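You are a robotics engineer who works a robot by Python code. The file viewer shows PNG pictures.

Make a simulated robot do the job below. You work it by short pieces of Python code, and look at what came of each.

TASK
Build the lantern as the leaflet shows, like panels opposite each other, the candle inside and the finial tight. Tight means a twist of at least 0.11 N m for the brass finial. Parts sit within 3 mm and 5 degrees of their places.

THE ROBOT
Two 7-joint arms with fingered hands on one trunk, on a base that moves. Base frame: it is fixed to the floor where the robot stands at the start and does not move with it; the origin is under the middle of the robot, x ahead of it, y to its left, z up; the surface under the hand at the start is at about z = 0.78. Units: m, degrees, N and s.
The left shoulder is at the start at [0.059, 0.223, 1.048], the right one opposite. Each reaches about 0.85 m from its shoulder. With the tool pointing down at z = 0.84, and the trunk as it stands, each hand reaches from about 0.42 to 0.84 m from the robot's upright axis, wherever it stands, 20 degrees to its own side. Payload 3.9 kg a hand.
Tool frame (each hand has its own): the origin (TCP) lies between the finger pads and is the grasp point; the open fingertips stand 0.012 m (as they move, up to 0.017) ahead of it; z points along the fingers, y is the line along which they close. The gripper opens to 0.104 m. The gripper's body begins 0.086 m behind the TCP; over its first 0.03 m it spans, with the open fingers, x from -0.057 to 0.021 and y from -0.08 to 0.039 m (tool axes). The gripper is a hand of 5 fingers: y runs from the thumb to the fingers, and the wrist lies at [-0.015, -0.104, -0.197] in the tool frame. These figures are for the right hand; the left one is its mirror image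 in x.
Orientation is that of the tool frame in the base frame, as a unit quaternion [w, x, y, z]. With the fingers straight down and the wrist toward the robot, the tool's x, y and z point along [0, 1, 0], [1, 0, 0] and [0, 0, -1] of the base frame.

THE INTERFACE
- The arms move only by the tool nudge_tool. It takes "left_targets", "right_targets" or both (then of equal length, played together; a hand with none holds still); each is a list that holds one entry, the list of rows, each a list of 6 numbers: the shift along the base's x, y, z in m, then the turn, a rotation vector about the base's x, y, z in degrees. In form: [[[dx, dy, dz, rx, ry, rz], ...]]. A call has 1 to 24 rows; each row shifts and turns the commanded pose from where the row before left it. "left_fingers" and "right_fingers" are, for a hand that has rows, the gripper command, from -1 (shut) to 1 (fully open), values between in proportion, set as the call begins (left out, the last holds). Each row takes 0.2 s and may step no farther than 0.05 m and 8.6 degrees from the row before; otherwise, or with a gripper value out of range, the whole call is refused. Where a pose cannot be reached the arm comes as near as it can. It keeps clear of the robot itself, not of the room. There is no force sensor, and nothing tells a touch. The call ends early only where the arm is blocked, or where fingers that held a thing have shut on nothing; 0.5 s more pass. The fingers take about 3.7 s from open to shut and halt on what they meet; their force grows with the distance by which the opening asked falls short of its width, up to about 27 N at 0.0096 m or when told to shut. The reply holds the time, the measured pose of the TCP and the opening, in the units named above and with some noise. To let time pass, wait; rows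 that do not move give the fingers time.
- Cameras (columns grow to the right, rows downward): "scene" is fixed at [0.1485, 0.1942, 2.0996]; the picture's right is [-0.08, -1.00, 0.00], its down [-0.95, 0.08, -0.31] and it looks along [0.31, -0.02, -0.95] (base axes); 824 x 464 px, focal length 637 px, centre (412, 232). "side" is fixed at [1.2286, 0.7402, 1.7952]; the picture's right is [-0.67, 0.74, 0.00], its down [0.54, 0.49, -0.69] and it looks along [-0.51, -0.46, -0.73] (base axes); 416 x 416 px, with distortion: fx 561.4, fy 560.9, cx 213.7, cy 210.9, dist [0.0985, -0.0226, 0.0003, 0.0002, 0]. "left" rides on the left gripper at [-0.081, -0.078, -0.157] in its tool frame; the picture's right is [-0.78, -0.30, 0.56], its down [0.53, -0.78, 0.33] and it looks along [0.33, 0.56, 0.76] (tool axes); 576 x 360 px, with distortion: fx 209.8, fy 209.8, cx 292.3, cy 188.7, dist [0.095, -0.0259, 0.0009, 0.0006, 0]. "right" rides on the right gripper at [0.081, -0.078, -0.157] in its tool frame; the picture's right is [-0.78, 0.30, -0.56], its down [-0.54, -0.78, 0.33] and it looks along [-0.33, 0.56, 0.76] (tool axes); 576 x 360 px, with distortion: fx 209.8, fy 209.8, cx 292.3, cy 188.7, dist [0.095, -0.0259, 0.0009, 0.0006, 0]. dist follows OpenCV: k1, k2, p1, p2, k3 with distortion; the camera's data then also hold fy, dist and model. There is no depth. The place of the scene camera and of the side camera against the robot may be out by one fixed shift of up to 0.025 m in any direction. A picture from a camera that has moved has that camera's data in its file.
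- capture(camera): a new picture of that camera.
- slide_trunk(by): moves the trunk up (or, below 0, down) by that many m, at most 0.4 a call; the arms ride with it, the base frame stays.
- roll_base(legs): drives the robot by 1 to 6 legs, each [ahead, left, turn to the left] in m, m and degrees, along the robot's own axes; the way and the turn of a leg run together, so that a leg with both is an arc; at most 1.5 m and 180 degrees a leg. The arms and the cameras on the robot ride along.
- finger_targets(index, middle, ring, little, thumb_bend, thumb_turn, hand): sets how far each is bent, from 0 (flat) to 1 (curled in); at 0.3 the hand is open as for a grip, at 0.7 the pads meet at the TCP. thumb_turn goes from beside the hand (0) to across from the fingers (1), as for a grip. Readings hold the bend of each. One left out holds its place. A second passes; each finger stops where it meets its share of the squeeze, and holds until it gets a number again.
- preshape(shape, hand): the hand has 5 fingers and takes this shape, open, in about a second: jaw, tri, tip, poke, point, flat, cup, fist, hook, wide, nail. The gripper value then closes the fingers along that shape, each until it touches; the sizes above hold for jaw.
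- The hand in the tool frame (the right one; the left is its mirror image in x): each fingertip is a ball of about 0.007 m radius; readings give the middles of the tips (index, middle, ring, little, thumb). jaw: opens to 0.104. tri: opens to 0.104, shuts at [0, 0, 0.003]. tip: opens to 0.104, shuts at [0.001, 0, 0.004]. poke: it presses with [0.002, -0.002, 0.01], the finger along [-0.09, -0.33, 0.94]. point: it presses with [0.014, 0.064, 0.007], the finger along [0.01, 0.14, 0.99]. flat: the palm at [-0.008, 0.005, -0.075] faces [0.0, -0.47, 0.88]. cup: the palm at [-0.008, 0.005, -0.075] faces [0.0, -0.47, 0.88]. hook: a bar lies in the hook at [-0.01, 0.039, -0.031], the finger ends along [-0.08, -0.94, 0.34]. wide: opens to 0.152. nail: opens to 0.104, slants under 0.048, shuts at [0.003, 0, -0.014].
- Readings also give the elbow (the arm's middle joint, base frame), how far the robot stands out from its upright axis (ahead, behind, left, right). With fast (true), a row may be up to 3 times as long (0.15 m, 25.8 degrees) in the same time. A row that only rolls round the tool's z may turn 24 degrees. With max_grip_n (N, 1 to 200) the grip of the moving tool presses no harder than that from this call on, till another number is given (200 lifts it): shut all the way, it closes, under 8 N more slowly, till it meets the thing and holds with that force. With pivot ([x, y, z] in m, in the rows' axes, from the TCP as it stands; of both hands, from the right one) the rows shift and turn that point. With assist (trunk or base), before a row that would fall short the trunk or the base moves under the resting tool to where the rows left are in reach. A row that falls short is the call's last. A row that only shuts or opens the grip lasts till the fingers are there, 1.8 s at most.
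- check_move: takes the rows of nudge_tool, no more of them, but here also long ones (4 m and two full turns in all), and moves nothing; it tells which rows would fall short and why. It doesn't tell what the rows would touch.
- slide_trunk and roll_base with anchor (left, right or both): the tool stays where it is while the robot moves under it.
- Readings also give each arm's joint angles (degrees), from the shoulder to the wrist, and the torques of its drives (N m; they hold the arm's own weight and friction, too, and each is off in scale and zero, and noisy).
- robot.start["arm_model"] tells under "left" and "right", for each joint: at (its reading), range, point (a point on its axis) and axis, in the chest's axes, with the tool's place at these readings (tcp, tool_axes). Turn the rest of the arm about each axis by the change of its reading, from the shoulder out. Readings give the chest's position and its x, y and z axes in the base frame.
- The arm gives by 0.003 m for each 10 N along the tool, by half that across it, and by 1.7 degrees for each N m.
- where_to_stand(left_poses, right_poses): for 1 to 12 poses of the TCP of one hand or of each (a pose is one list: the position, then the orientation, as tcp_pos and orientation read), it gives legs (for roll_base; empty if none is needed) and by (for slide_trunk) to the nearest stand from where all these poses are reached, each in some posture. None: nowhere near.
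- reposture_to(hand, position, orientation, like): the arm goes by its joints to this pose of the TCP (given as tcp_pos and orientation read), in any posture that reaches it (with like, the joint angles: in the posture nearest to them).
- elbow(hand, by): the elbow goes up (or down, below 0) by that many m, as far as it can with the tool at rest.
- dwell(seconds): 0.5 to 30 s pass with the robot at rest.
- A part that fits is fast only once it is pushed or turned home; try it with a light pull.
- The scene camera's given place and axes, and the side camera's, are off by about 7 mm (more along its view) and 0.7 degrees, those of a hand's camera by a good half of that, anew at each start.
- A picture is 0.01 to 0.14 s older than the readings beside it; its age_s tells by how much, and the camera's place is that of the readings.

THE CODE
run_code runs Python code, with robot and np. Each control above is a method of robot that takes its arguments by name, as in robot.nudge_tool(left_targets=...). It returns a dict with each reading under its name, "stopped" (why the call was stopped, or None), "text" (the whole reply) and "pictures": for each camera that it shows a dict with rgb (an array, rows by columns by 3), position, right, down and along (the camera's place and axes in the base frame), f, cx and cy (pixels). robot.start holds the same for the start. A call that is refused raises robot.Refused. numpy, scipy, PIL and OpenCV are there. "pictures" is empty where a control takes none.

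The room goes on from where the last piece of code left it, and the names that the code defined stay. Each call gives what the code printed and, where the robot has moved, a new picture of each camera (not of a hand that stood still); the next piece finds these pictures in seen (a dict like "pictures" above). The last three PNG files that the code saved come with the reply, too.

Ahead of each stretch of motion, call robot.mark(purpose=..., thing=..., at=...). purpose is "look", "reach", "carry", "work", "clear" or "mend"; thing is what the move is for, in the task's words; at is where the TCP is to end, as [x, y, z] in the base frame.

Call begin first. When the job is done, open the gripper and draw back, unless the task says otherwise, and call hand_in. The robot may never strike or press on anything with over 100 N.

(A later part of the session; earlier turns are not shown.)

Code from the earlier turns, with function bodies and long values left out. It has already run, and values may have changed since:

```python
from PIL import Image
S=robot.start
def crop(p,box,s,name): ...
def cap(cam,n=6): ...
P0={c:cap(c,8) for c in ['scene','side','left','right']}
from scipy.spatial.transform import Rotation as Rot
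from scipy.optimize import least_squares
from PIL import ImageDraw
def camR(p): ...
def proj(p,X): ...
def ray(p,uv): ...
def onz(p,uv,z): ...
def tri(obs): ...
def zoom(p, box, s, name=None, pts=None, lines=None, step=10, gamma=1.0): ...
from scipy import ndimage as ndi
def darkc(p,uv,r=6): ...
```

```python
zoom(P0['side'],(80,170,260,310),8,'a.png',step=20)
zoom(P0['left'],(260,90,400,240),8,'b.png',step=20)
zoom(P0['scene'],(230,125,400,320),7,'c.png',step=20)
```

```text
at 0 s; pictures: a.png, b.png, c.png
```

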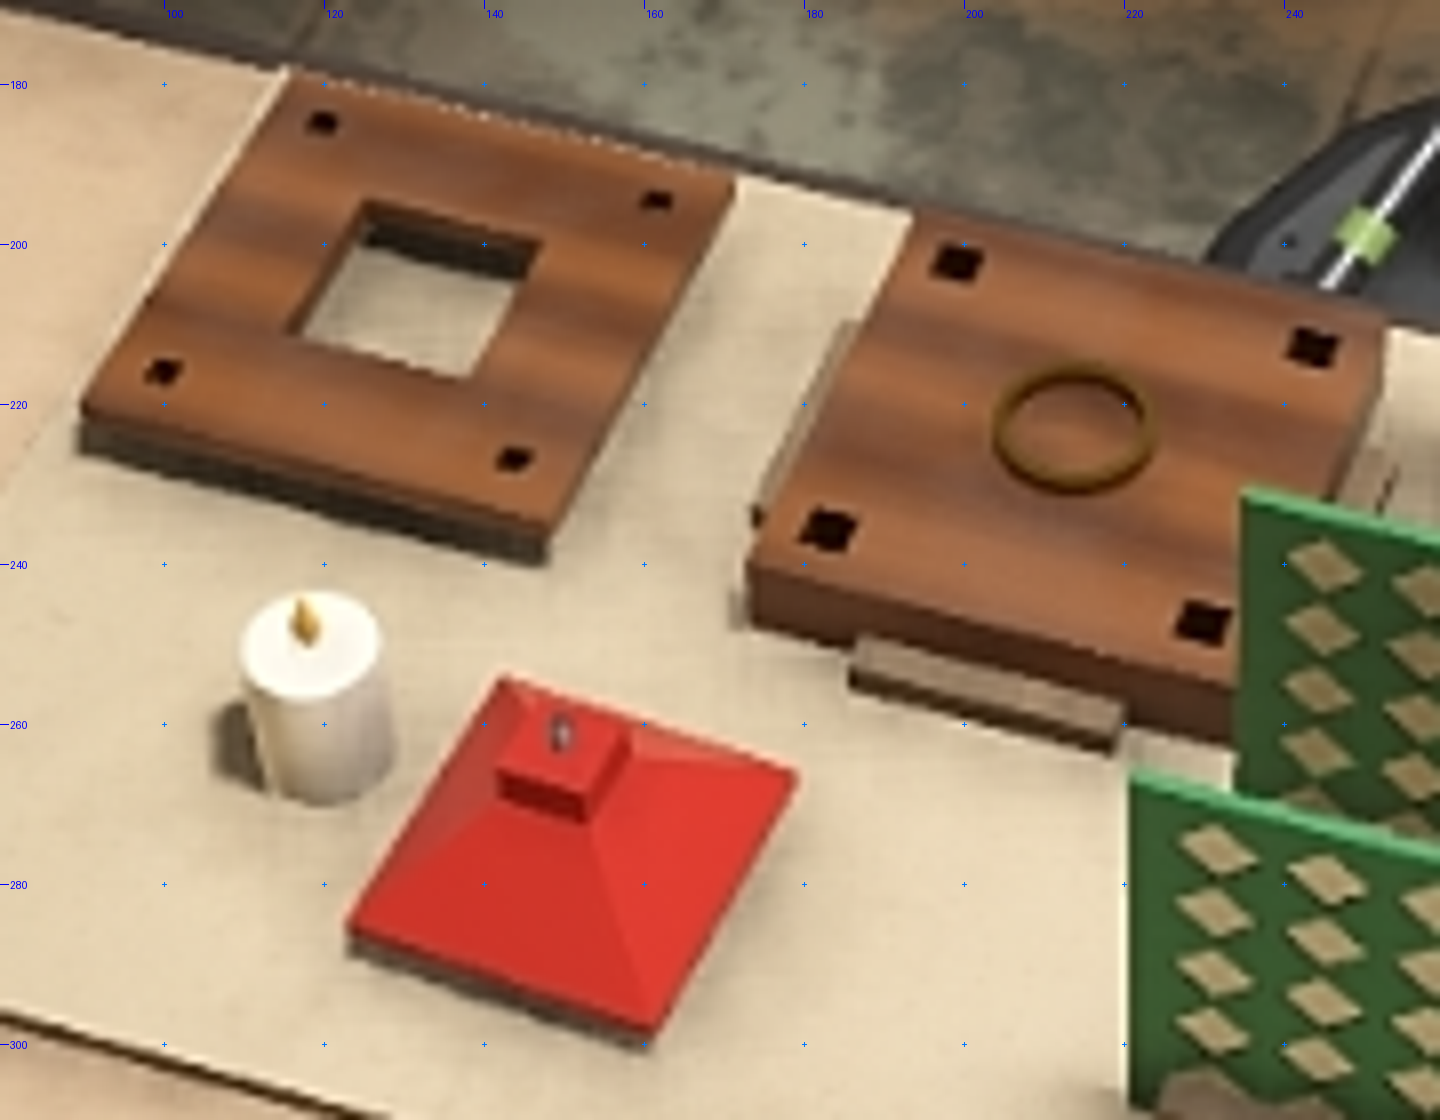

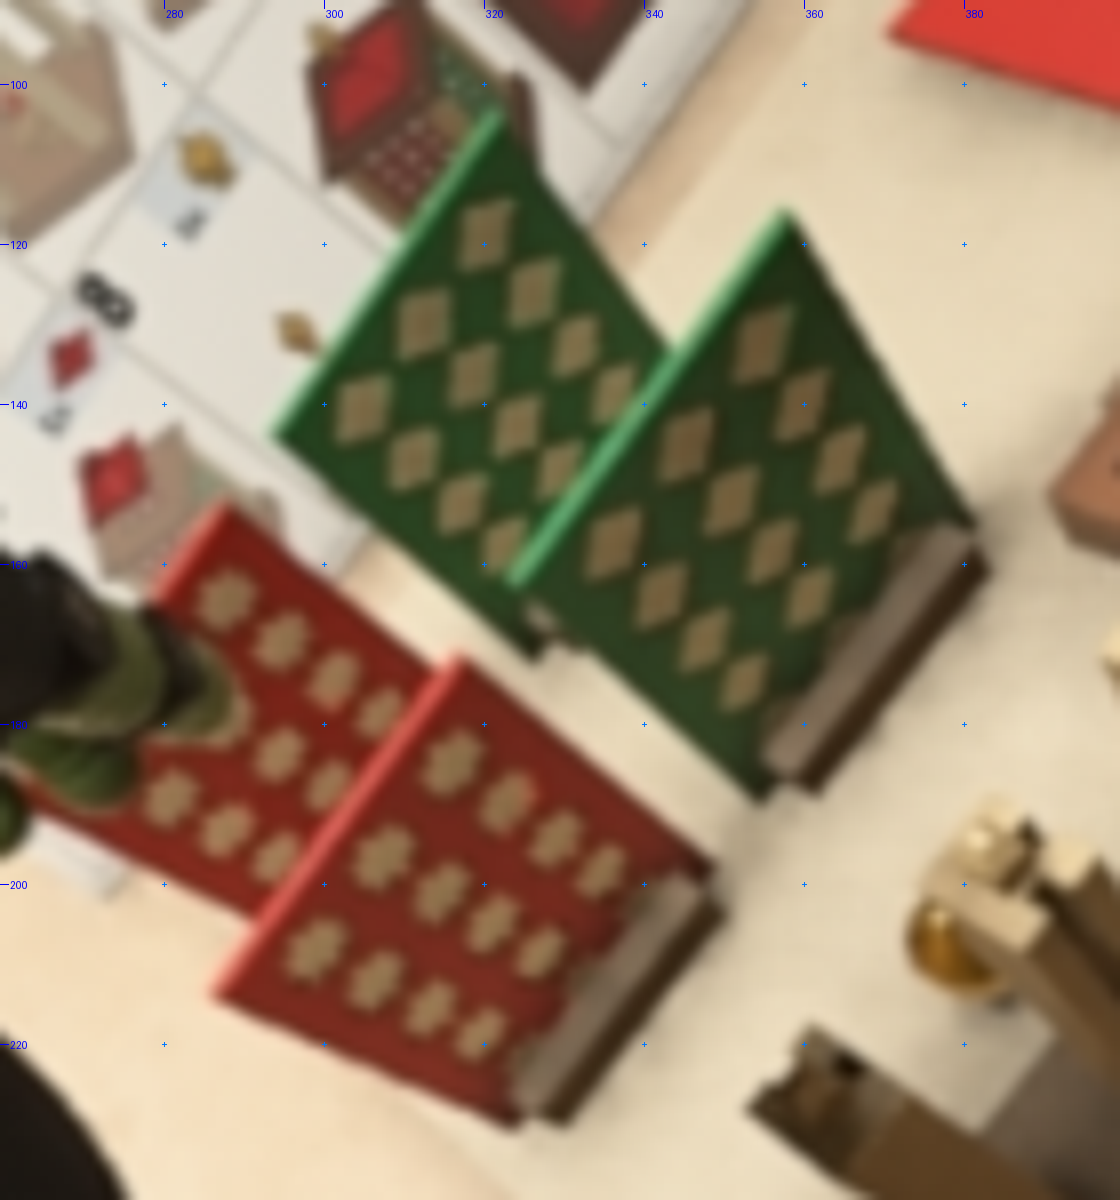

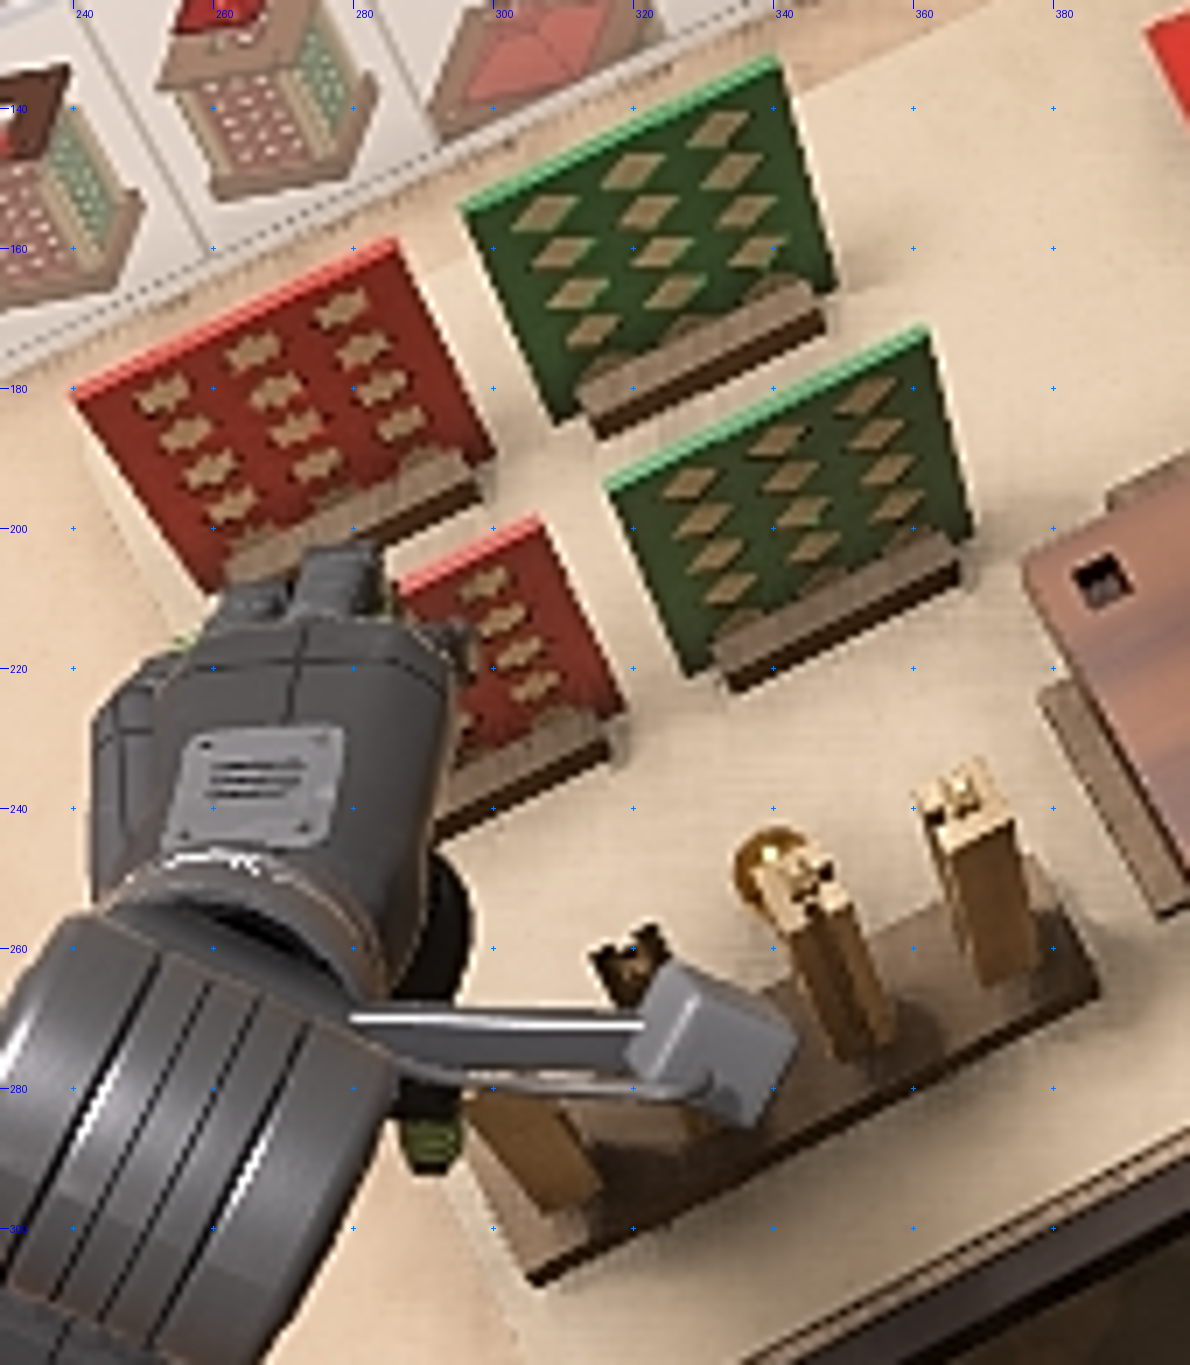

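```python
zoom(P0['side'],(210,170,365,350),8,'a.png',step=20)
zoom(P0['left'],(165,0,365,175),7,'b.png',step=200)
zoom(P0['right'],(0,0,200,110),7,'c.png',step=200)
```

```text
at 0 s; pictures: a.png, b.png, c.png
```

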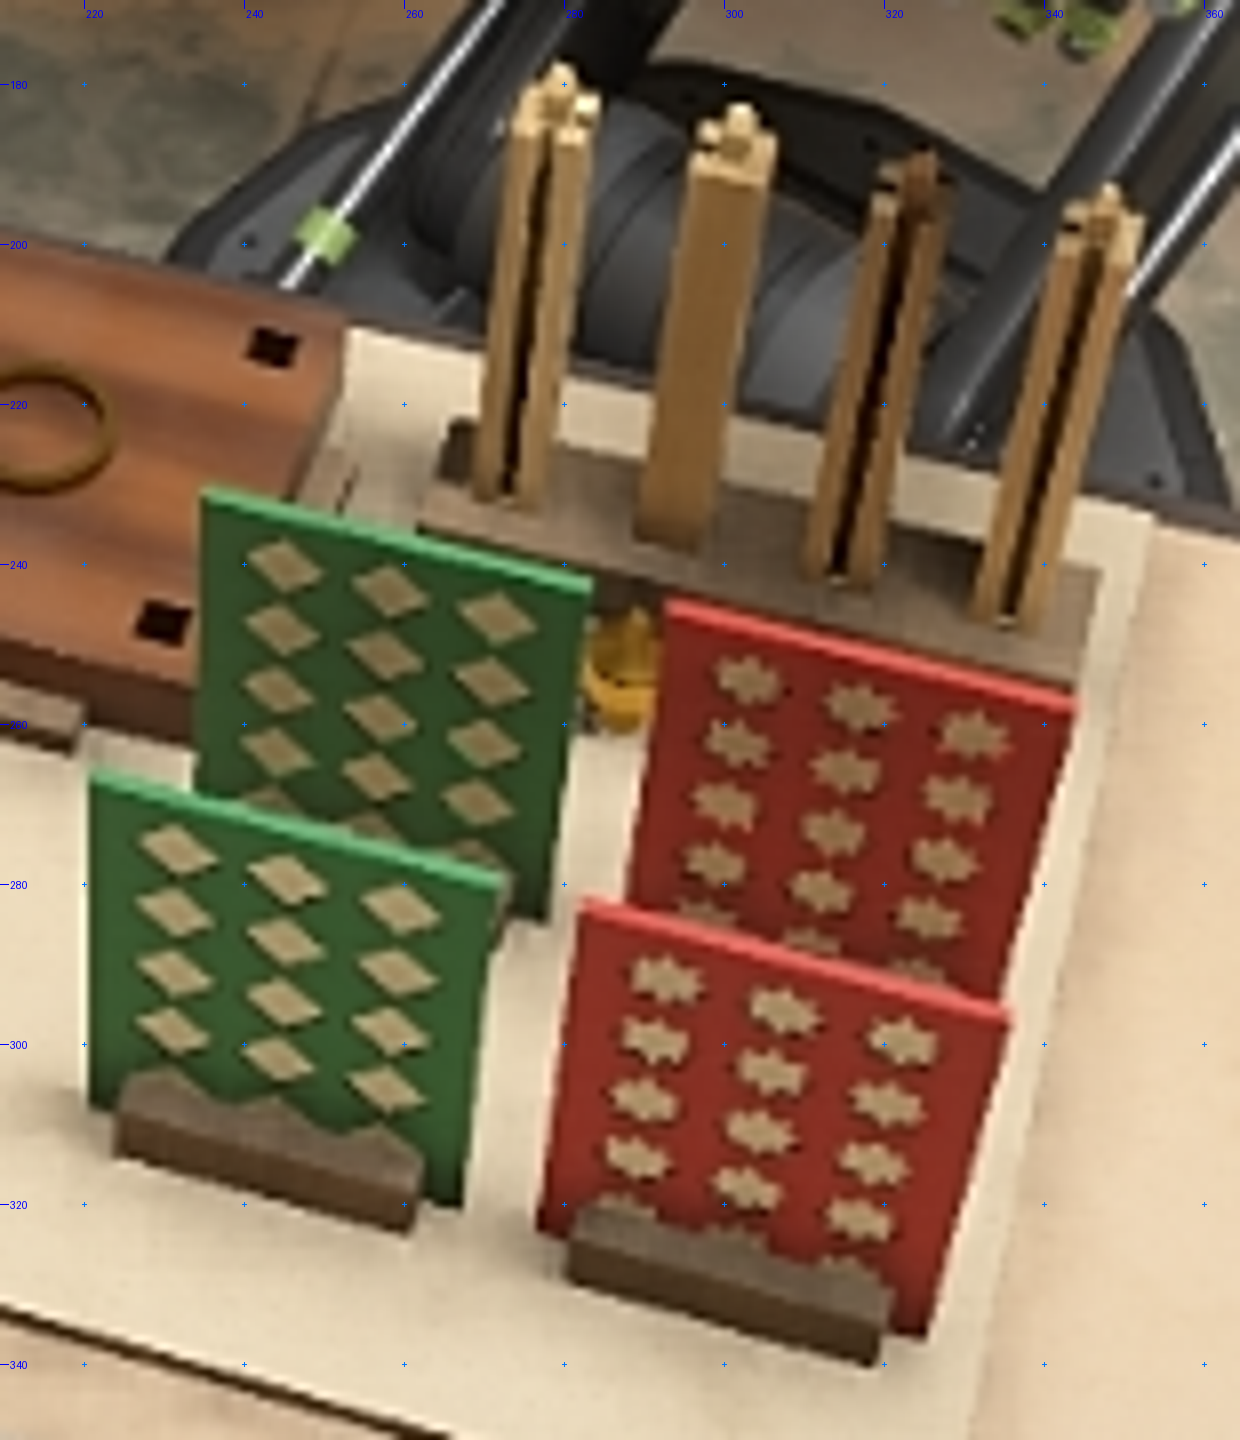

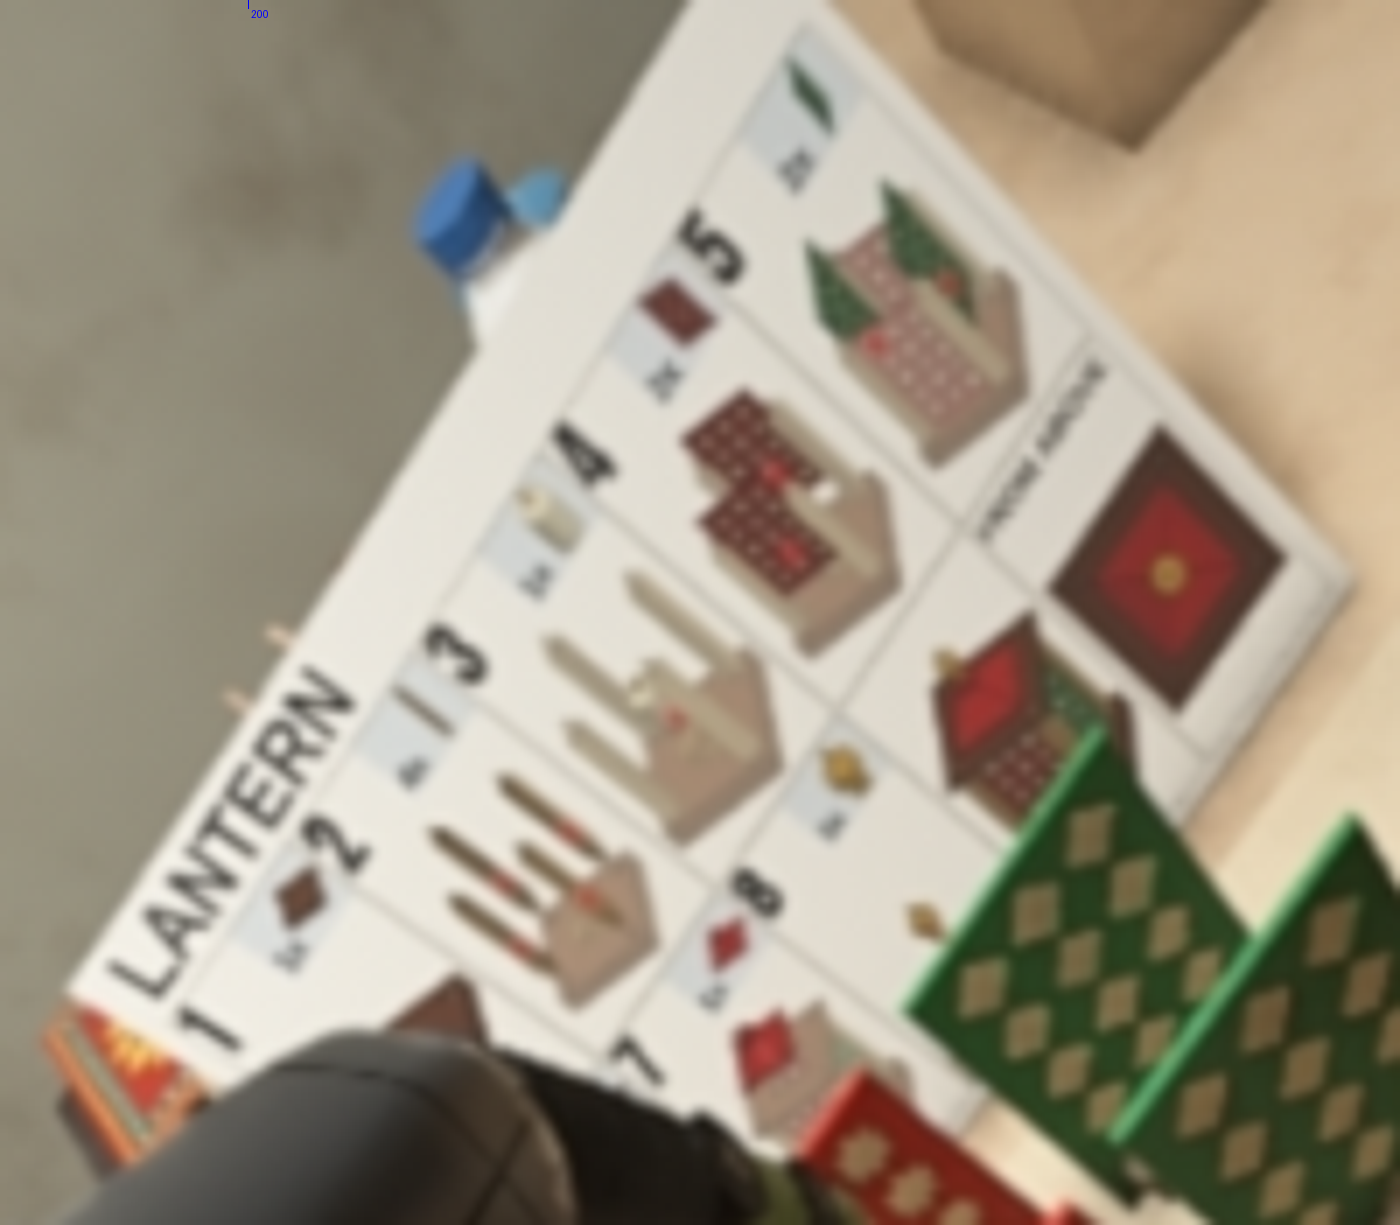

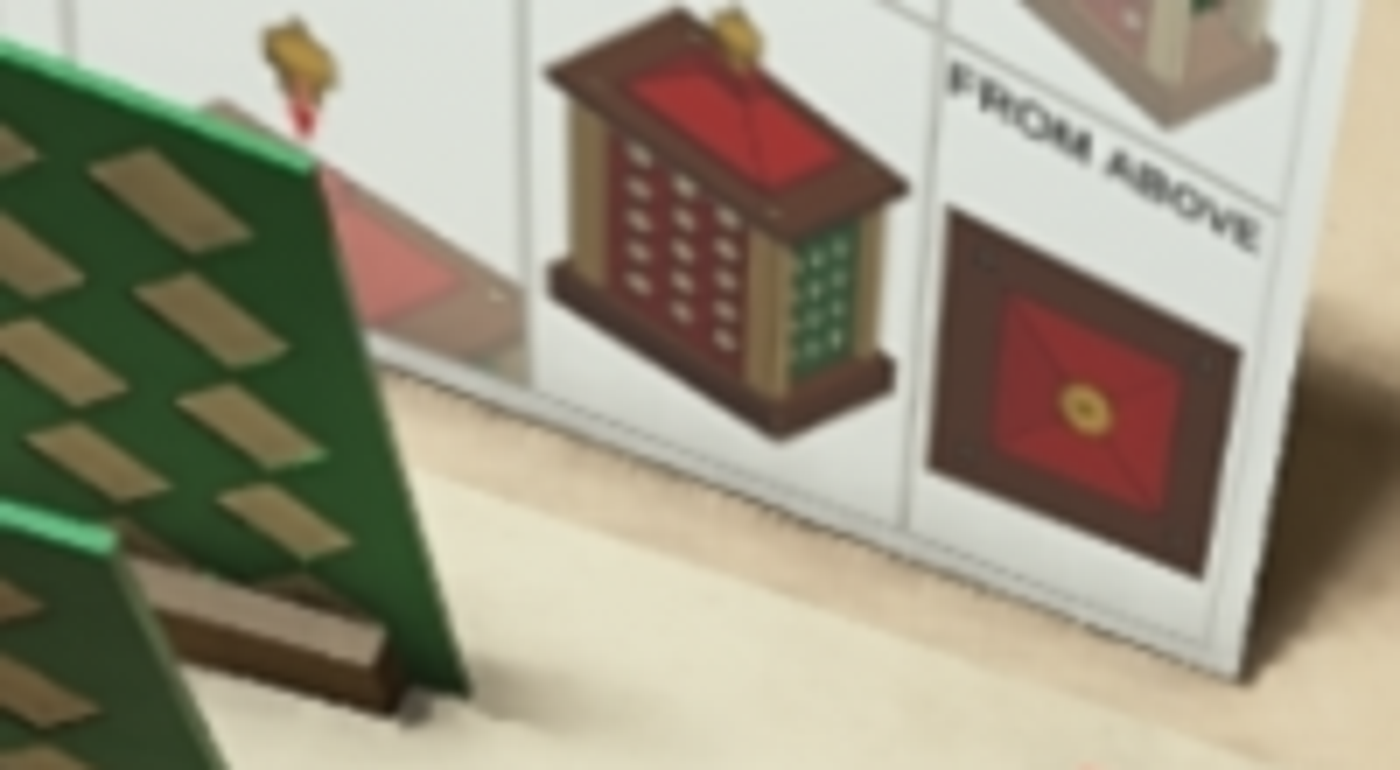

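```python
def Z(box,s,d): return {k:np.array([box[0]+v[0]/s-0.5,box[1]+v[1]/s-0.5]) for k,v in d.items()}
O={}
O['right']={**Z((0,100),5,dict(bFL=(281,317),bFR=(733,389),bNL=(132,683),bNR=(661,693),cFL=(210,250),cFR=(801,356),cNR=(722,750),pFL=(1013,437),pFR=(1254,475),pNL=(981,699),pNR=(1249,706),rFL=(774,51),rFR=(1000,137),rNL=(714,231),rNR=(968,301),stud=(889,117),flame=(1092,221))),**Z((0,0),7,dict(GFR=(314,165),GNR=(113,540)))}
O['left']={**Z((360,0),6,dict(bFL=(271,883),bFR=(502,591),bNL=(666,1024),bNR=(967,672),cFL=(186,906),cFR=(482,534),cNR=(1117,629),cNL=(706,1108),pFL=(720,326),pNL=(1232,357),rFL=(65,566),rNL=(262,627),rNR=(444,404),stud=(213,391),flame=(425,188))),**Z((260,90),8,dict(GFR=(495,112),GFL=(275,434),GNR=(787,210),GNL=(512,583),RFR=(223,505),RNR=(456,655),RNL=(216,993))),**Z((320,140),9,dict(P1=(778,215),P2=(560,492),P4=(148,1030)))}
O['scene']={**Z((370,105),7,dict(bFL=(122,720),bFR=(444,558),bNL=(296,1034),bNR=(623,864),cFL=(41,701),cFR=(468,484),cNR=(709,886),cNL=(270,1117),pFL=(720,424),pFR=(1028,268),pNL=(902,722),rFL=(164,171),rFR=(424,62),rNR=(546,299),rNL=(285,411),stud=(357,160),flame=(618,104))),**Z((230,125),7,dict(GFR=(777,61),GFL=(463,207),GNR=(927,331),GNL=(607,487),RFR=(395,242),RFL=(71,396),RNR=(539,520))),**Z((285,225),12,dict(P1=(988,148),P2=(712,285),P3=(420,458),fin=(660,262)))}
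O['side']={**Z((80,170),8,dict(bNR=(957,263),bNL=(1312,347),bFR=(828,530),bFL=(1203,623),cNR=(914,210),cNL=(1387,316),cFR=(747,562),pNR=(322,122),pNL=(656,200),pFR=(164,371),pFL=(513,458),rNR=(502,676),rNL=(798,772),rFR=(347,925),rFL=(654,1033),stud=(561,732),flame=(305,622))),**Z((210,170),8,dict(GNR=(203,491),GNL=(591,584),RNR=(666,604),RNL=(1075,704),GFR=(91,776),GFL=(503,884),RFR=(580,904),RFL=(1011,1017),P1=(560,70),P2=(740,112),P3=(926,155),P4=(1110,190),fin=(638,610)))}
def adj(p,d):
    q=dict(p); R=Rot.from_rotvec(d[3:6]).as_matrix()@camR(p)
    q['position']=p['position']+d[:3]; q['right'],q['down'],q['along']=R.T
    return q
cams=['scene','side','left','right']
names=sorted({k for c in O for k in O[c]})
X0={k:tri([(P0[c],O[c][k]) for c in cams if k in O[c]])[0] for k in names}
def res(x):
    D=x[:24].reshape(4,6); X=dict(zip(names,x[24:].reshape(-1,3))); r=[]
    for i,c in enumerate(cams):
        q=adj(P0[c],D[i]); ks=list(O[c])
        r.append(((proj(q,[X[k] for k in ks])-np.array([O[c][k] for k in ks]))/0.3).ravel())
        sp,sr=(0.015,0.5) if i<2 else (0.0025,0.3)
        r.append(D[i,:3]/sp); r.append(D[i,3:]/np.radians(sr))
    for g in (['bFL','bFR','bNL','bNR','cFL','cFR','cNR','cNL'],['GFR','GFL','GNR','GNL','RFR','RFL','RNR','RNL'],['pFL','pFR','pNL','pNR']):
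        z=np.array([X[k][2] for k in g]); r.append((z-z.mean())/0.0003)
    return np.concatenate(r)
sol=least_squares(res,np.concatenate([np.zeros(24),np.array([X0[k] for k in names]).ravel()]),loss='soft_l1',x_scale=0.001)
D=sol.x[:24].reshape(4,6); X=dict(zip(names,sol.x[24:].reshape(-1,3)))
np.set_printoptions(precision=4,suppress=True,linewidth=150)
A0={c:adj(P0[c],D[i]) for i,c in enumerate(cams)}
for i,c in enumerate(cams): print(c,D[i,:3],np.degrees(D[i,3:]), 'rms',np.sqrt(np.mean([(proj(A0[c],X[k])[0]-O[c][k])**2 for k in O[c]])))
C=np.mean([X[k] for k in ['bFL','bFR','bNL','bNR']],0)
f=(X['bFL']+X['bFR']-X['bNL']-X['bNR']); l=(X['bFL']-X['bFR']+X['bNL']-X['bNR'])
print(np.degrees(np.arctan2(f[1],f[0])),np.degrees(np.arctan2(l[1],l[0]))-90,C)
th=np.mean([np.arctan2(f[1],f[0]),np.arctan2(l[1],l[0])-np.pi/2]); RW=Rot.from_euler('z',th).as_matrix()
for k in names: print(k,X[k],np.round(RW.T@(X[k]-C)*1000,1))
```

```text
scene [ 0.0087 -0.0062  0.0006] [0.1097 0.6711 0.6827] rms 0.1819039554072815
side [ 0.0029 -0.0104 -0.0023] [ 0.0362 -0.0796  0.3327] rms 0.21426232078129998
left [-0.0001  0.0008 -0.0003] [ 0.3028 -0.238  -0.0424] rms 0.23530180921439803
right [-0.0002 -0.0004  0.0003] [-0.3673 -0.1691 -0.1485] rms 0.14813196598098732
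24.339948471739117 24.358672348157413 [0.5821 0.1375 0.8195]
GFL [0.6927 0.384  0.9379] [202.4 179.  118.4]
GFR [0.733  0.2931 0.938 ] [201.6  79.6 118.4]
GNL [0.6052 0.3453 0.9381] [106.7 179.8 118.6]
GNR [0.6465 0.254  0.9381] [106.6  79.6 118.6]
P1 [0.4993 0.2496 0.979 ] [-29.2 136.2 159.5]
P2 [0.4802 0.2925 0.9782] [-29.  183.2 158.7]
P3 [0.4575 0.3371 0.9752] [-31.3 233.2 155.7]
P4 [0.4402 0.3802 0.9785] [-29.3 279.6 159. ]
RFL [0.643  0.4939 0.938 ] [202.3 299.6 118.5]
RFR [0.6836 0.4033 0.938 ] [202.  200.3 118.5]
RNL [0.5565 0.4535 0.938 ] [106.9 298.4 118.5]
RNR [0.5971 0.3641 0.9381] [107.  200.2 118.6]
bFL [0.6102 0.2115 0.8195] [56.  55.9 -0. ]
bFR [0.6563 0.1097 0.8195] [ 56.1 -55.9   0. ]
bNL [0.508  0.1653 0.8195] [-56.1  55.9  -0. ]
bNR [0.5541 0.0635 0.8196] [-56.1 -55.9   0.1]
cFL [0.6187 0.2359 0.8195] [73.8 74.6  0. ]
cFR [0.6802 0.1007 0.8194] [ 74.2 -74.   -0.1]
cNL [0.4834 0.1736 0.8195] [-75.1  73.6   0. ]
cNR [0.5455 0.0384 0.8193] [-74.2 -75.1  -0.2]
fin [0.5271 0.3138 0.834 ] [ 22.5 183.3  14.5]
flame [0.7926 0.0462 0.8484] [ 154.  -170.    28.9]
pFL [0.6963 0.0208 0.8164] [  55.9 -153.4   -3.1]
pFR [ 0.7424 -0.0808  0.8164] [  56.  -265.    -3.1]
pNL [ 0.5945 -0.0252  0.8164] [ -55.8 -153.4   -3.1]
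pNR [ 0.6407 -0.1273  0.8164] [ -55.8 -265.4   -3.1]
rFL [0.8023 0.1879 0.8025] [221.4 -44.8 -17. ]
rFR [0.8339 0.1025 0.8038] [ 214.9 -135.7  -15.7]
rNL [0.7155 0.1552 0.8026] [128.8 -38.9 -16.9]
rNR [0.7481 0.0698 0.8036] [ 123.3 -130.1  -15.9]
stud [0.775  0.129  0.8537] [172.2 -87.3  34.2]
at 0 s; pictures: none, as the robot has not moved
```

```python
def W(a,b=None,c=None):
    v=np.array(a,float) if b is None else np.array([a,b,c],float)
    return C+(v/1000)@RW.T
def toW(X): return (np.array(X)-C)@RW*1000
def box(c,size,R=np.eye(3)): return (np.array(c,float),np.array(size,float)/2,R)   # W frame, mm
def bedges(B):
    c,h,R=B; E=[]
    for ax in range(3):
        o=[i for i in range(3) if i!=ax]
        for s1 in(-1,1):
            for s2 in(-1,1):
                p=np.zeros(3);p[o[0]]=s1*h[o[0]];p[o[1]]=s2*h[o[1]];q=p.copy();p[ax]=-h[ax];q[ax]=h[ax]
                E.append((c+R@p,c+R@q))
    return E
def occl(cam,Pw,boxes,eps=0.3):
    o=toW(cam['position']); vis=np.ones(len(Pw),bool)
    for c,h,R in boxes:
        a=(Pw-c)@R; d=((o-c)@R)-a; hh=h-eps
        with np.errstate(divide='ignore',invalid='ignore'):
            t1=(-hh-a)/d;t2=(hh-a)/d
        tn=np.minimum(t1,t2).max(1);tf=np.maximum(t1,t2).min(1)
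        vis&=~((tn<tf)&(tf>0)&(tn<1))
    return vis
def vislines(cam,E,boxes,n=30):
    L=[]
    for p,q in E:
        P=np.linspace(p,q,n); v=occl(cam,P,boxes)
        cur=[]
        for i in range(n):
            if v[i]: cur.append(P[i])
            if (not v[i] or i==n-1):
                if len(cur)>1: L.append(W(np.array(cur)))
                cur=[]
    return L
def show(cam,E,boxes,name=None,size=1000,margin=12,gamma=1.0,draw=True,center=None):
    uv=proj(cam,W(np.array(E).reshape(-1,3))) if center is None else proj(cam,W(np.array(center)))
    H,Wd=cam['rgb'].shape[:2]
    bx=(max(0,int(uv[:,0].min()-margin)),max(0,int(uv[:,1].min()-margin)),min(Wd,int(uv[:,0].max()+margin)),min(H,int(uv[:,1].max()+margin)))
    s=max(1,int(size/max(bx[2]-bx[0],bx[3]-bx[1])))
    return zoom(cam,bx,s,name,lines=vislines(cam,E,boxes) if draw else None,step=20,gamma=gamma)
def hcat(ims,name):
    w=sum(i.width for i in ims);h=max(i.height for i in ims);o=Image.new('RGB',(w,h));x=0
    for i in ims:o.paste(i,(x,0));x+=i.width
    o.save(name)
def lin(rgb): return (rgb/255.)**1.0*255
def measure(cam,E,boxes,rng=2.0,thr=6,mask=None,seg=5.0):
    # returns list of (edge index,t,normal,uv,weight)
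    if 'F' not in cam: cam['F']=[ndi.spline_filter(cam['rgb'][...,k].astype(float),3) for k in range(3)]
    out=[];H,Wd=cam['rgb'].shape[:2]
    ss=np.arange(-rng-0.5,rng+0.51,0.1)
    for i,(p,q) in enumerate(E):
        if ((W(np.array([p,q]))-cam['position'])@cam['along']).min()<0.03: continue
        e=proj(cam,W(np.array([p,q]))); Lp=np.linalg.norm(e[1]-e[0])
        if Lp<4 or Lp>900: continue
        n=max(1,int((Lp-3)/seg)); m=1.5/Lp
        bd=np.linspace(m,1-m,n+1)
        for j in range(n):
            ts=np.linspace(bd[j],bd[j+1],7); P=p+np.outer(ts,q-p)
            if not occl(cam,P,boxes).all(): continue
            uv=proj(cam,W(P))
            if uv.min()<3 or uv[:,0].max()>Wd-4 or uv[:,1].max()>H-4: continue
            if mask is not None and mask[uv[:,1].round().astype(int),uv[:,0].round().astype(int)].any(): continue
            d=uv[-1]-uv[0]; ln=np.linalg.norm(d); d/=ln; nn=np.array([-d[1],d[0]])
            G=uv[:,None,:]+ss[None,:,None]*nn
            pr=np.stack([ndi.map_coordinates(F,[G[...,1],G[...,0]],order=3,prefilter=False).mean(0) for F in cam['F']],1)
            g=np.linalg.norm(pr[10:]-pr[:-10],axis=1)/1.73; s=ss[5:-5]
            pk=[k for k in range(1,len(g)-1) if g[k]>=g[k-1] and g[k]>g[k+1] and g[k]>thr]
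            if not pk: continue
            k=max(pk,key=lambda k:g[k]*np.exp(-0.5*(s[k]/rng)**2))
            off=s[k]+0.1*0.5*(g[k-1]-g[k+1])/(g[k-1]-2*g[k]+g[k+1])
            out.append((i,ts[3],nn,uv[3]+off*nn,min(1,g[k]/20)*np.sqrt(min(1,ln/seg))))
    return out
def eres(cam,E,M):
    if not M: return np.zeros(0)
    E=np.array(E); I=np.array([m[0] for m in M]); t=np.array([m[1] for m in M])[:,None]
    P=E[I,0]*(1-t)+E[I,1]*t
    return ((proj(cam,W(P))-np.array([m[3] for m in M]))*np.array([m[2] for m in M])).sum(1)*np.array([m[4] for m in M])
def fit(model,x0,sig,cs,others=[],rngs=(2.5,1.5,1.0,1.0),verbose=True):
    x0=np.array(x0,float); x=x0.copy(); sig=np.array(sig,float)
    for rng in rngs:
        E,B=model(x); Ms=[measure(c,E,B+others,rng,mask=c.get('mask')) for c in cs]
        f=lambda x:np.concatenate([eres(c,model(x)[0],M)/0.25 for c,M in zip(cs,Ms)]+[(x-x0)/sig])
        s=least_squares(f,x,loss='soft_l1'); x=s.x
    sd=np.sqrt(np.diag(np.linalg.inv(s.jac.T@s.jac)))
    if verbose: print('fit',np.round(x,2),'sd',np.round(sd,2),'n',[len(M) for M in Ms],'rms',[round(float(np.sqrt(np.mean(eres(c,model(x)[0],M)**2))),2) if M else None for c,M in zip(cs,Ms)])
    return x
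def polymask(cam,polys):
    im=Image.new('L',cam['rgb'].shape[1::-1],0); d=ImageDraw.Draw(im)
    for p in polys: d.polygon([tuple(q) for q in p],fill=1)
    return np.array(im)>0
A0['scene']['mask']=polymask(A0['scene'],[[(240,215),(270,200),(288,200),(300,215),(300,266),(326,259),(346,273),(339,288),(298,284),(296,295),(230,300)],[(495,168),(513,154),(526,160),(526,100),(600,100),(600,200),(537,200),(537,176),(506,184)]])
A0['left']['mask']=polymask(A0['left'],[[(0,230),(215,143),(270,156),(293,176),(290,186),(262,200),(335,295),(325,320),(0,360)]])
for c in A0: A0[c].pop('F',None)
def rz(d): return Rot.from_euler('z',d,degrees=True).as_matrix()
def rv(v): return Rot.from_rotvec(np.radians(v)).as_matrix()
print('board z', [toW(tri(o)[0]) for o in [[(A0['scene'],np.array([312,332.])),(A0['side'],np.array([353.2,233.3])),(A0['left'],np.array([401,310.]))]]])
posts=[box([-29.2,136+48*i,72],[21,21,150]) for i in range(4)]
baseB=box([0,0,-11],[148.5,148.5,22])
rack=box([-29.2,208,-12],[48,192,20])
pans=[box([a,b,50],[5,100,137]) for a in(106.8,202) for b in (129.5,249.5)]
ALL=posts+[baseB,rack]+pans
E=sum([bedges(b) for b in ALL],[])
show(A0['side'],E,ALL,'a.png',1400);show(A0['left'],E,ALL,'b.png',1500);show(A0['scene'],E,ALL,'c.png',1400)
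```

```text
board z [array([-100.347 ,  312.5243,  -31.6225])]
at 0 s; pictures: a.png, b.png, c.png
```

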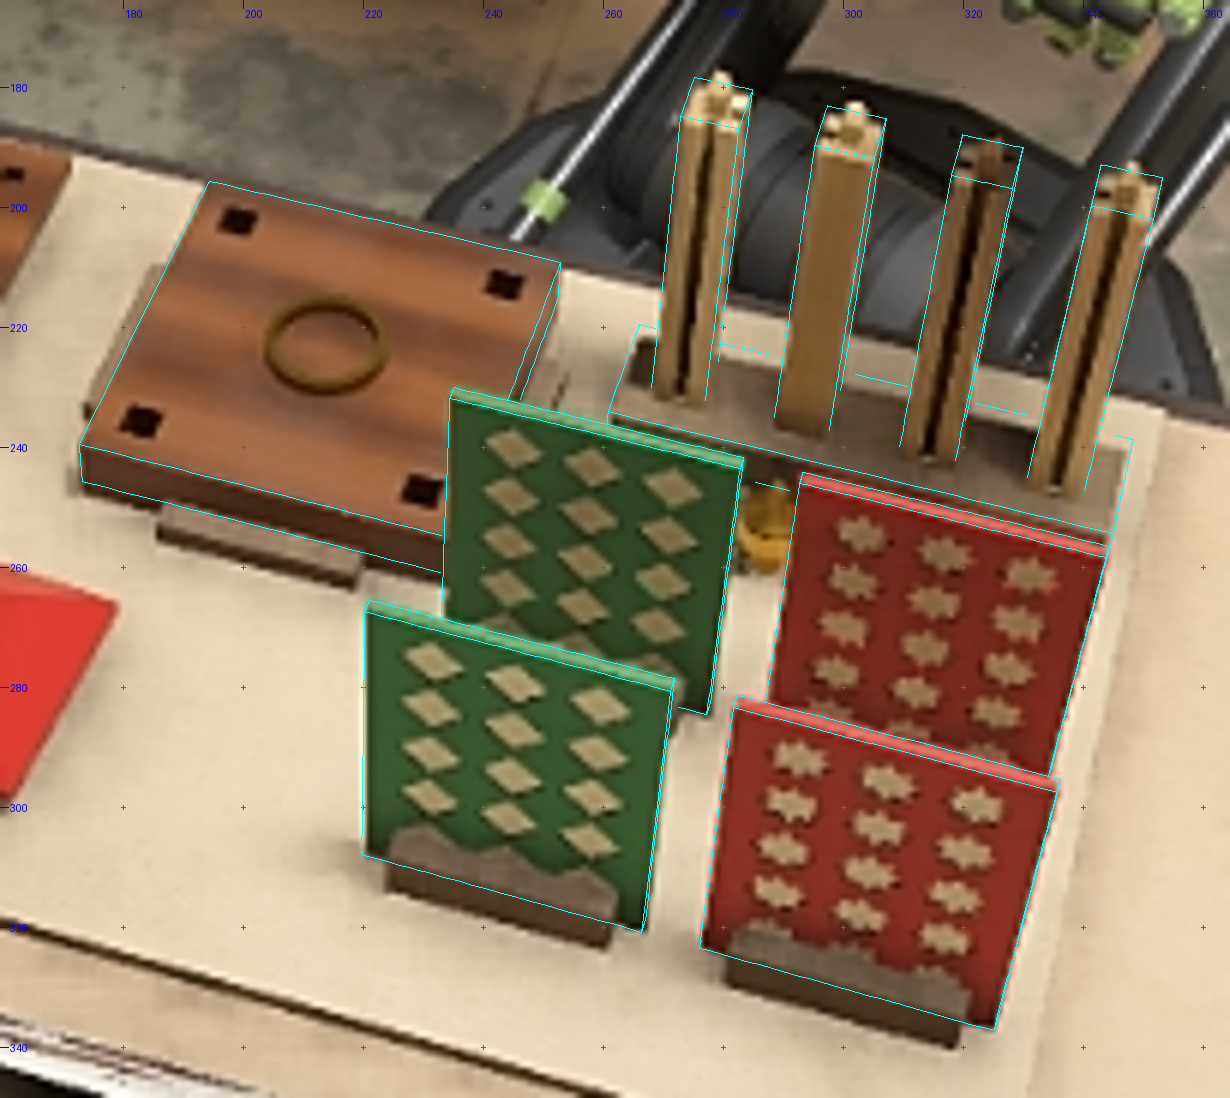

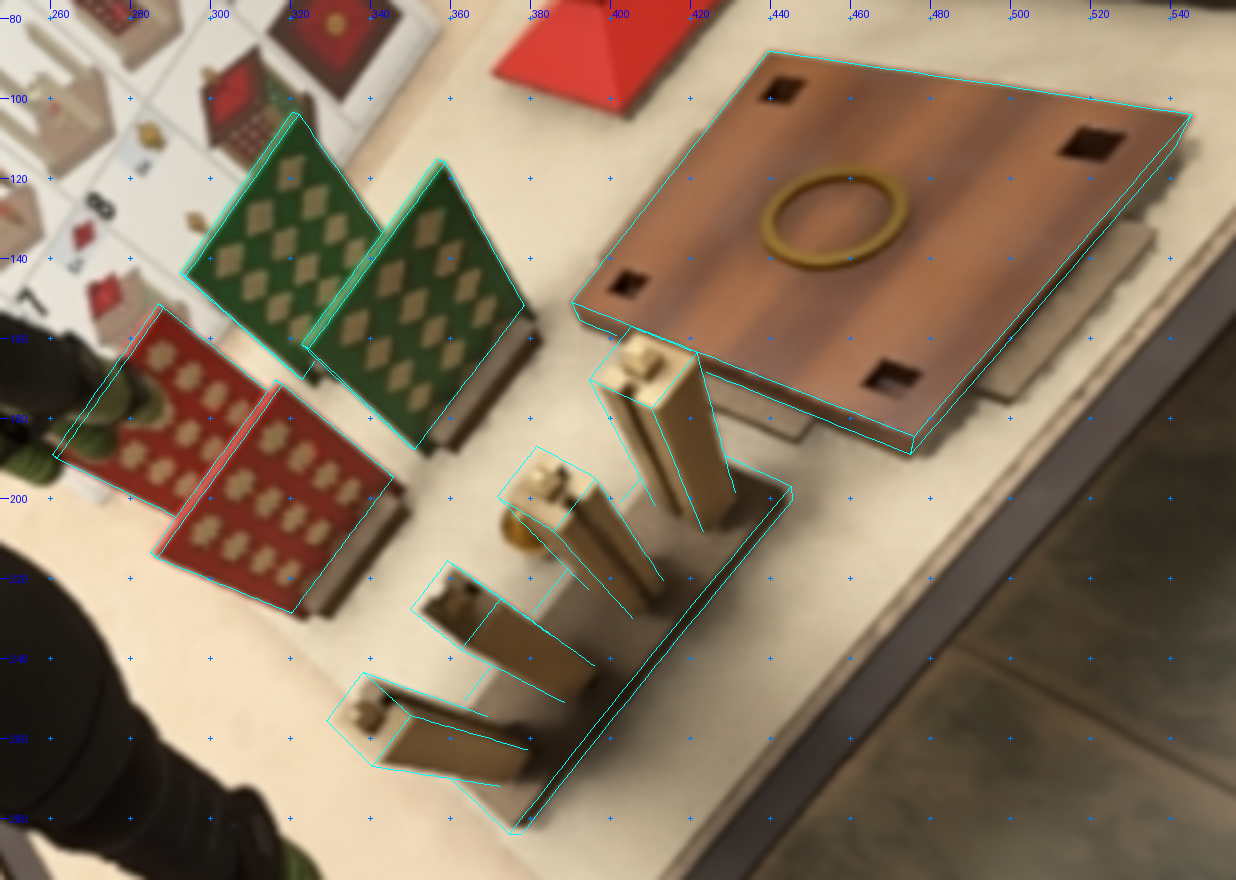

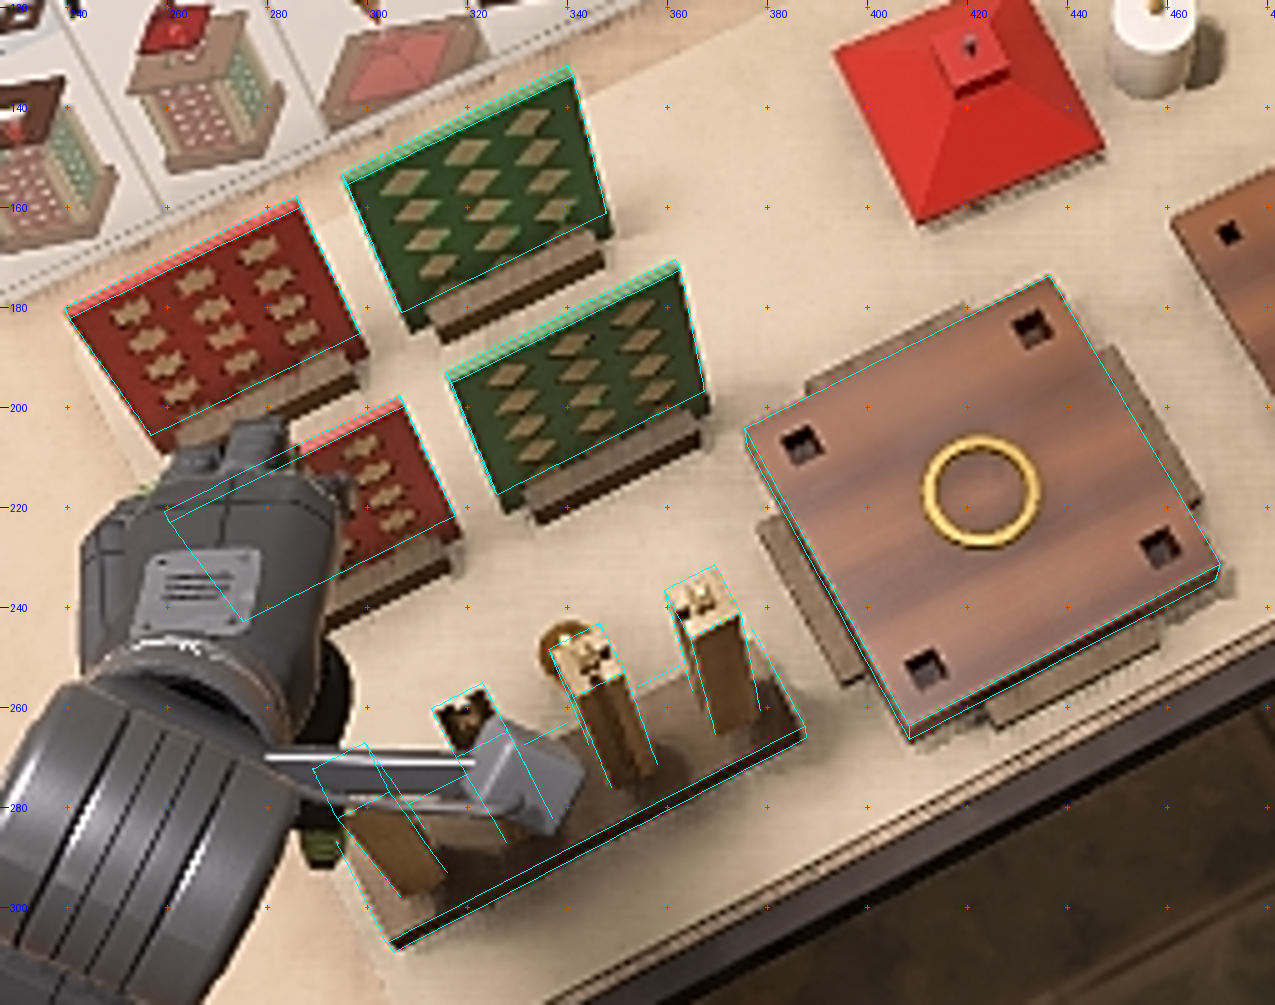

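```python
CS=[A0[c] for c in cams]
def sq(c,w,z,R=np.eye(3),o=np.zeros(3)):
    h=w/2; P=[o+R@np.array([c[0]+sa*h,c[1]+sb*h,z]) for sa,sb in((1,1),(1,-1),(-1,-1),(-1,1))]
    return [(P[i],P[(i+1)%4]) for i in range(4)]
def mbase(x):
    a,b,z,yaw,w,t,sp,hw=x; R=rz(yaw); o=np.array([a,b,z]); B=box([a,b,z-t/2],[w,w,t],R)
    E=bedges(B)
    for sa in(1,-1):
        for sb in(1,-1): E+=sq((sa*sp/2,sb*sp/2),hw,0,R,o)
    return E,[B]
xb=fit(mbase,[0,0,0,0,148.5,26,112,13],[3]*8,CS,posts+pans)
def mposts(x):
    w,zt,zb=x[:3]; B=[box([x[3+2*i],x[4+2*i],(zt+zb)/2],[w,w,zt-zb]) for i in range(4)]
    return sum([bedges(b) for b in B],[]),B
xp=fit(mposts,[20,142,-8]+sum([[-29.2,136+48*i] for i in range(4)],[]),[3]*11,CS,pans)
def mpans(x):
    t,w,zt,zb=x[:4]; B=[box([x[4+2*i],x[5+2*i],(zt+zb)/2],[t,w,zt-zb]) for i in range(4)]
    return sum([bedges(b) for b in B],[]),B
holders=[box([a,b,-20],[26,80,20]) for a in(106.8,202) for b in (129.5,249.5)]
xq=fit(mpans,[5,100,118.5,-27,106.8,129.5,106.8,249.5,202,129.5,202,249.5],[3]*12,CS,holders+posts)
def mrack(x):
    B=box([x[0],x[1],(x[2]+x[3])/2],[x[4],x[5],x[2]-x[3]]); return bedges(B),[B]
xr=fit(mrack,[-29.2,208,-8,-28,46,190],[3]*6,CS,mposts(xp)[1]+pans)
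def mplate(x):
    a,b,z,yaw,w,t,sp,hw,cw=x; R=rz(yaw); o=np.array([a,b,z]); B=box([a,b,z-t/2],[w,w,t],R)
    E=bedges(B)+sq((0,0),cw,0,R,o)
    for sa in(1,-1):
        for sb in(1,-1): E+=sq((sa*sp/2,sb*sp/2),hw,0,R,o)
    return E,[B]
xl=fit(mplate,[0,-209.3,-3.1,0,148.5,8,112,9,56],[3]*9,CS)
ms=[mbase(xb),mposts(xp),mpans(xq),mrack(xr),mplate(xl)]
E=sum([m[0] for m in ms],[]);ALL=sum([m[1] for m in ms],[])+holders
show(A0['side'],E,ALL,'a.png',1700);show(A0['left'],E,ALL,'b.png',1500);show(A0['right'],ms[0][0]+ms[4][0],ALL,'c.png',1400)
```

```text
fit [ -0.1   -0.06  -0.57  -0.   149.77  25.88 111.88  14.04] sd [0.05 0.05 0.11 0.04 0.08 0.5  0.14 0.13] n [92, 63, 105, 118] rms [0.2, 0.24, 0.31, 0.21]
fit [ 19.58 143.32  -7.11 -29.95 135.8  -30.09 184.03 -30.4  231.78 -29.92 279.73] sd [0.08 0.28 0.57 0.16 0.1  0.17 0.1  0.31 0.11 0.18 0.1 ] n [34, 114, 90, 36] rms [0.28, 0.28, 0.25, 0.44]
fit [  0.07 100.42 118.59 -24.84 104.36 129.61 104.66 249.84 199.11 129.55 199.64 249.84] sd [0.09 0.08 0.07 0.98 0.09 0.08 0.11 0.08 0.09 0.07 0.09 0.07] n [122, 186, 155, 108] rms [0.18, 0.18, 0.28, 0.43]
fit [-30.91 207.76 -11.5  -12.08  48.67 191.04] sd [0.08 0.12 0.2  0.64 0.16 0.26] n [50, 30, 59, 3] rms [0.41, 0.1, 0.25, 0.23]
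fit [  -0.19 -209.29   -4.1    -0.07  149.75    8.72  111.47    8.88   59.87] sd [0.07 0.11 0.13 0.07 0.12 0.22 0.35 0.35 0.18] n [66, 72, 87, 97] rms [0.48, 0.26, 0.13, 0.33]
at 0 s; pictures: a.png, b.png, c.png
```

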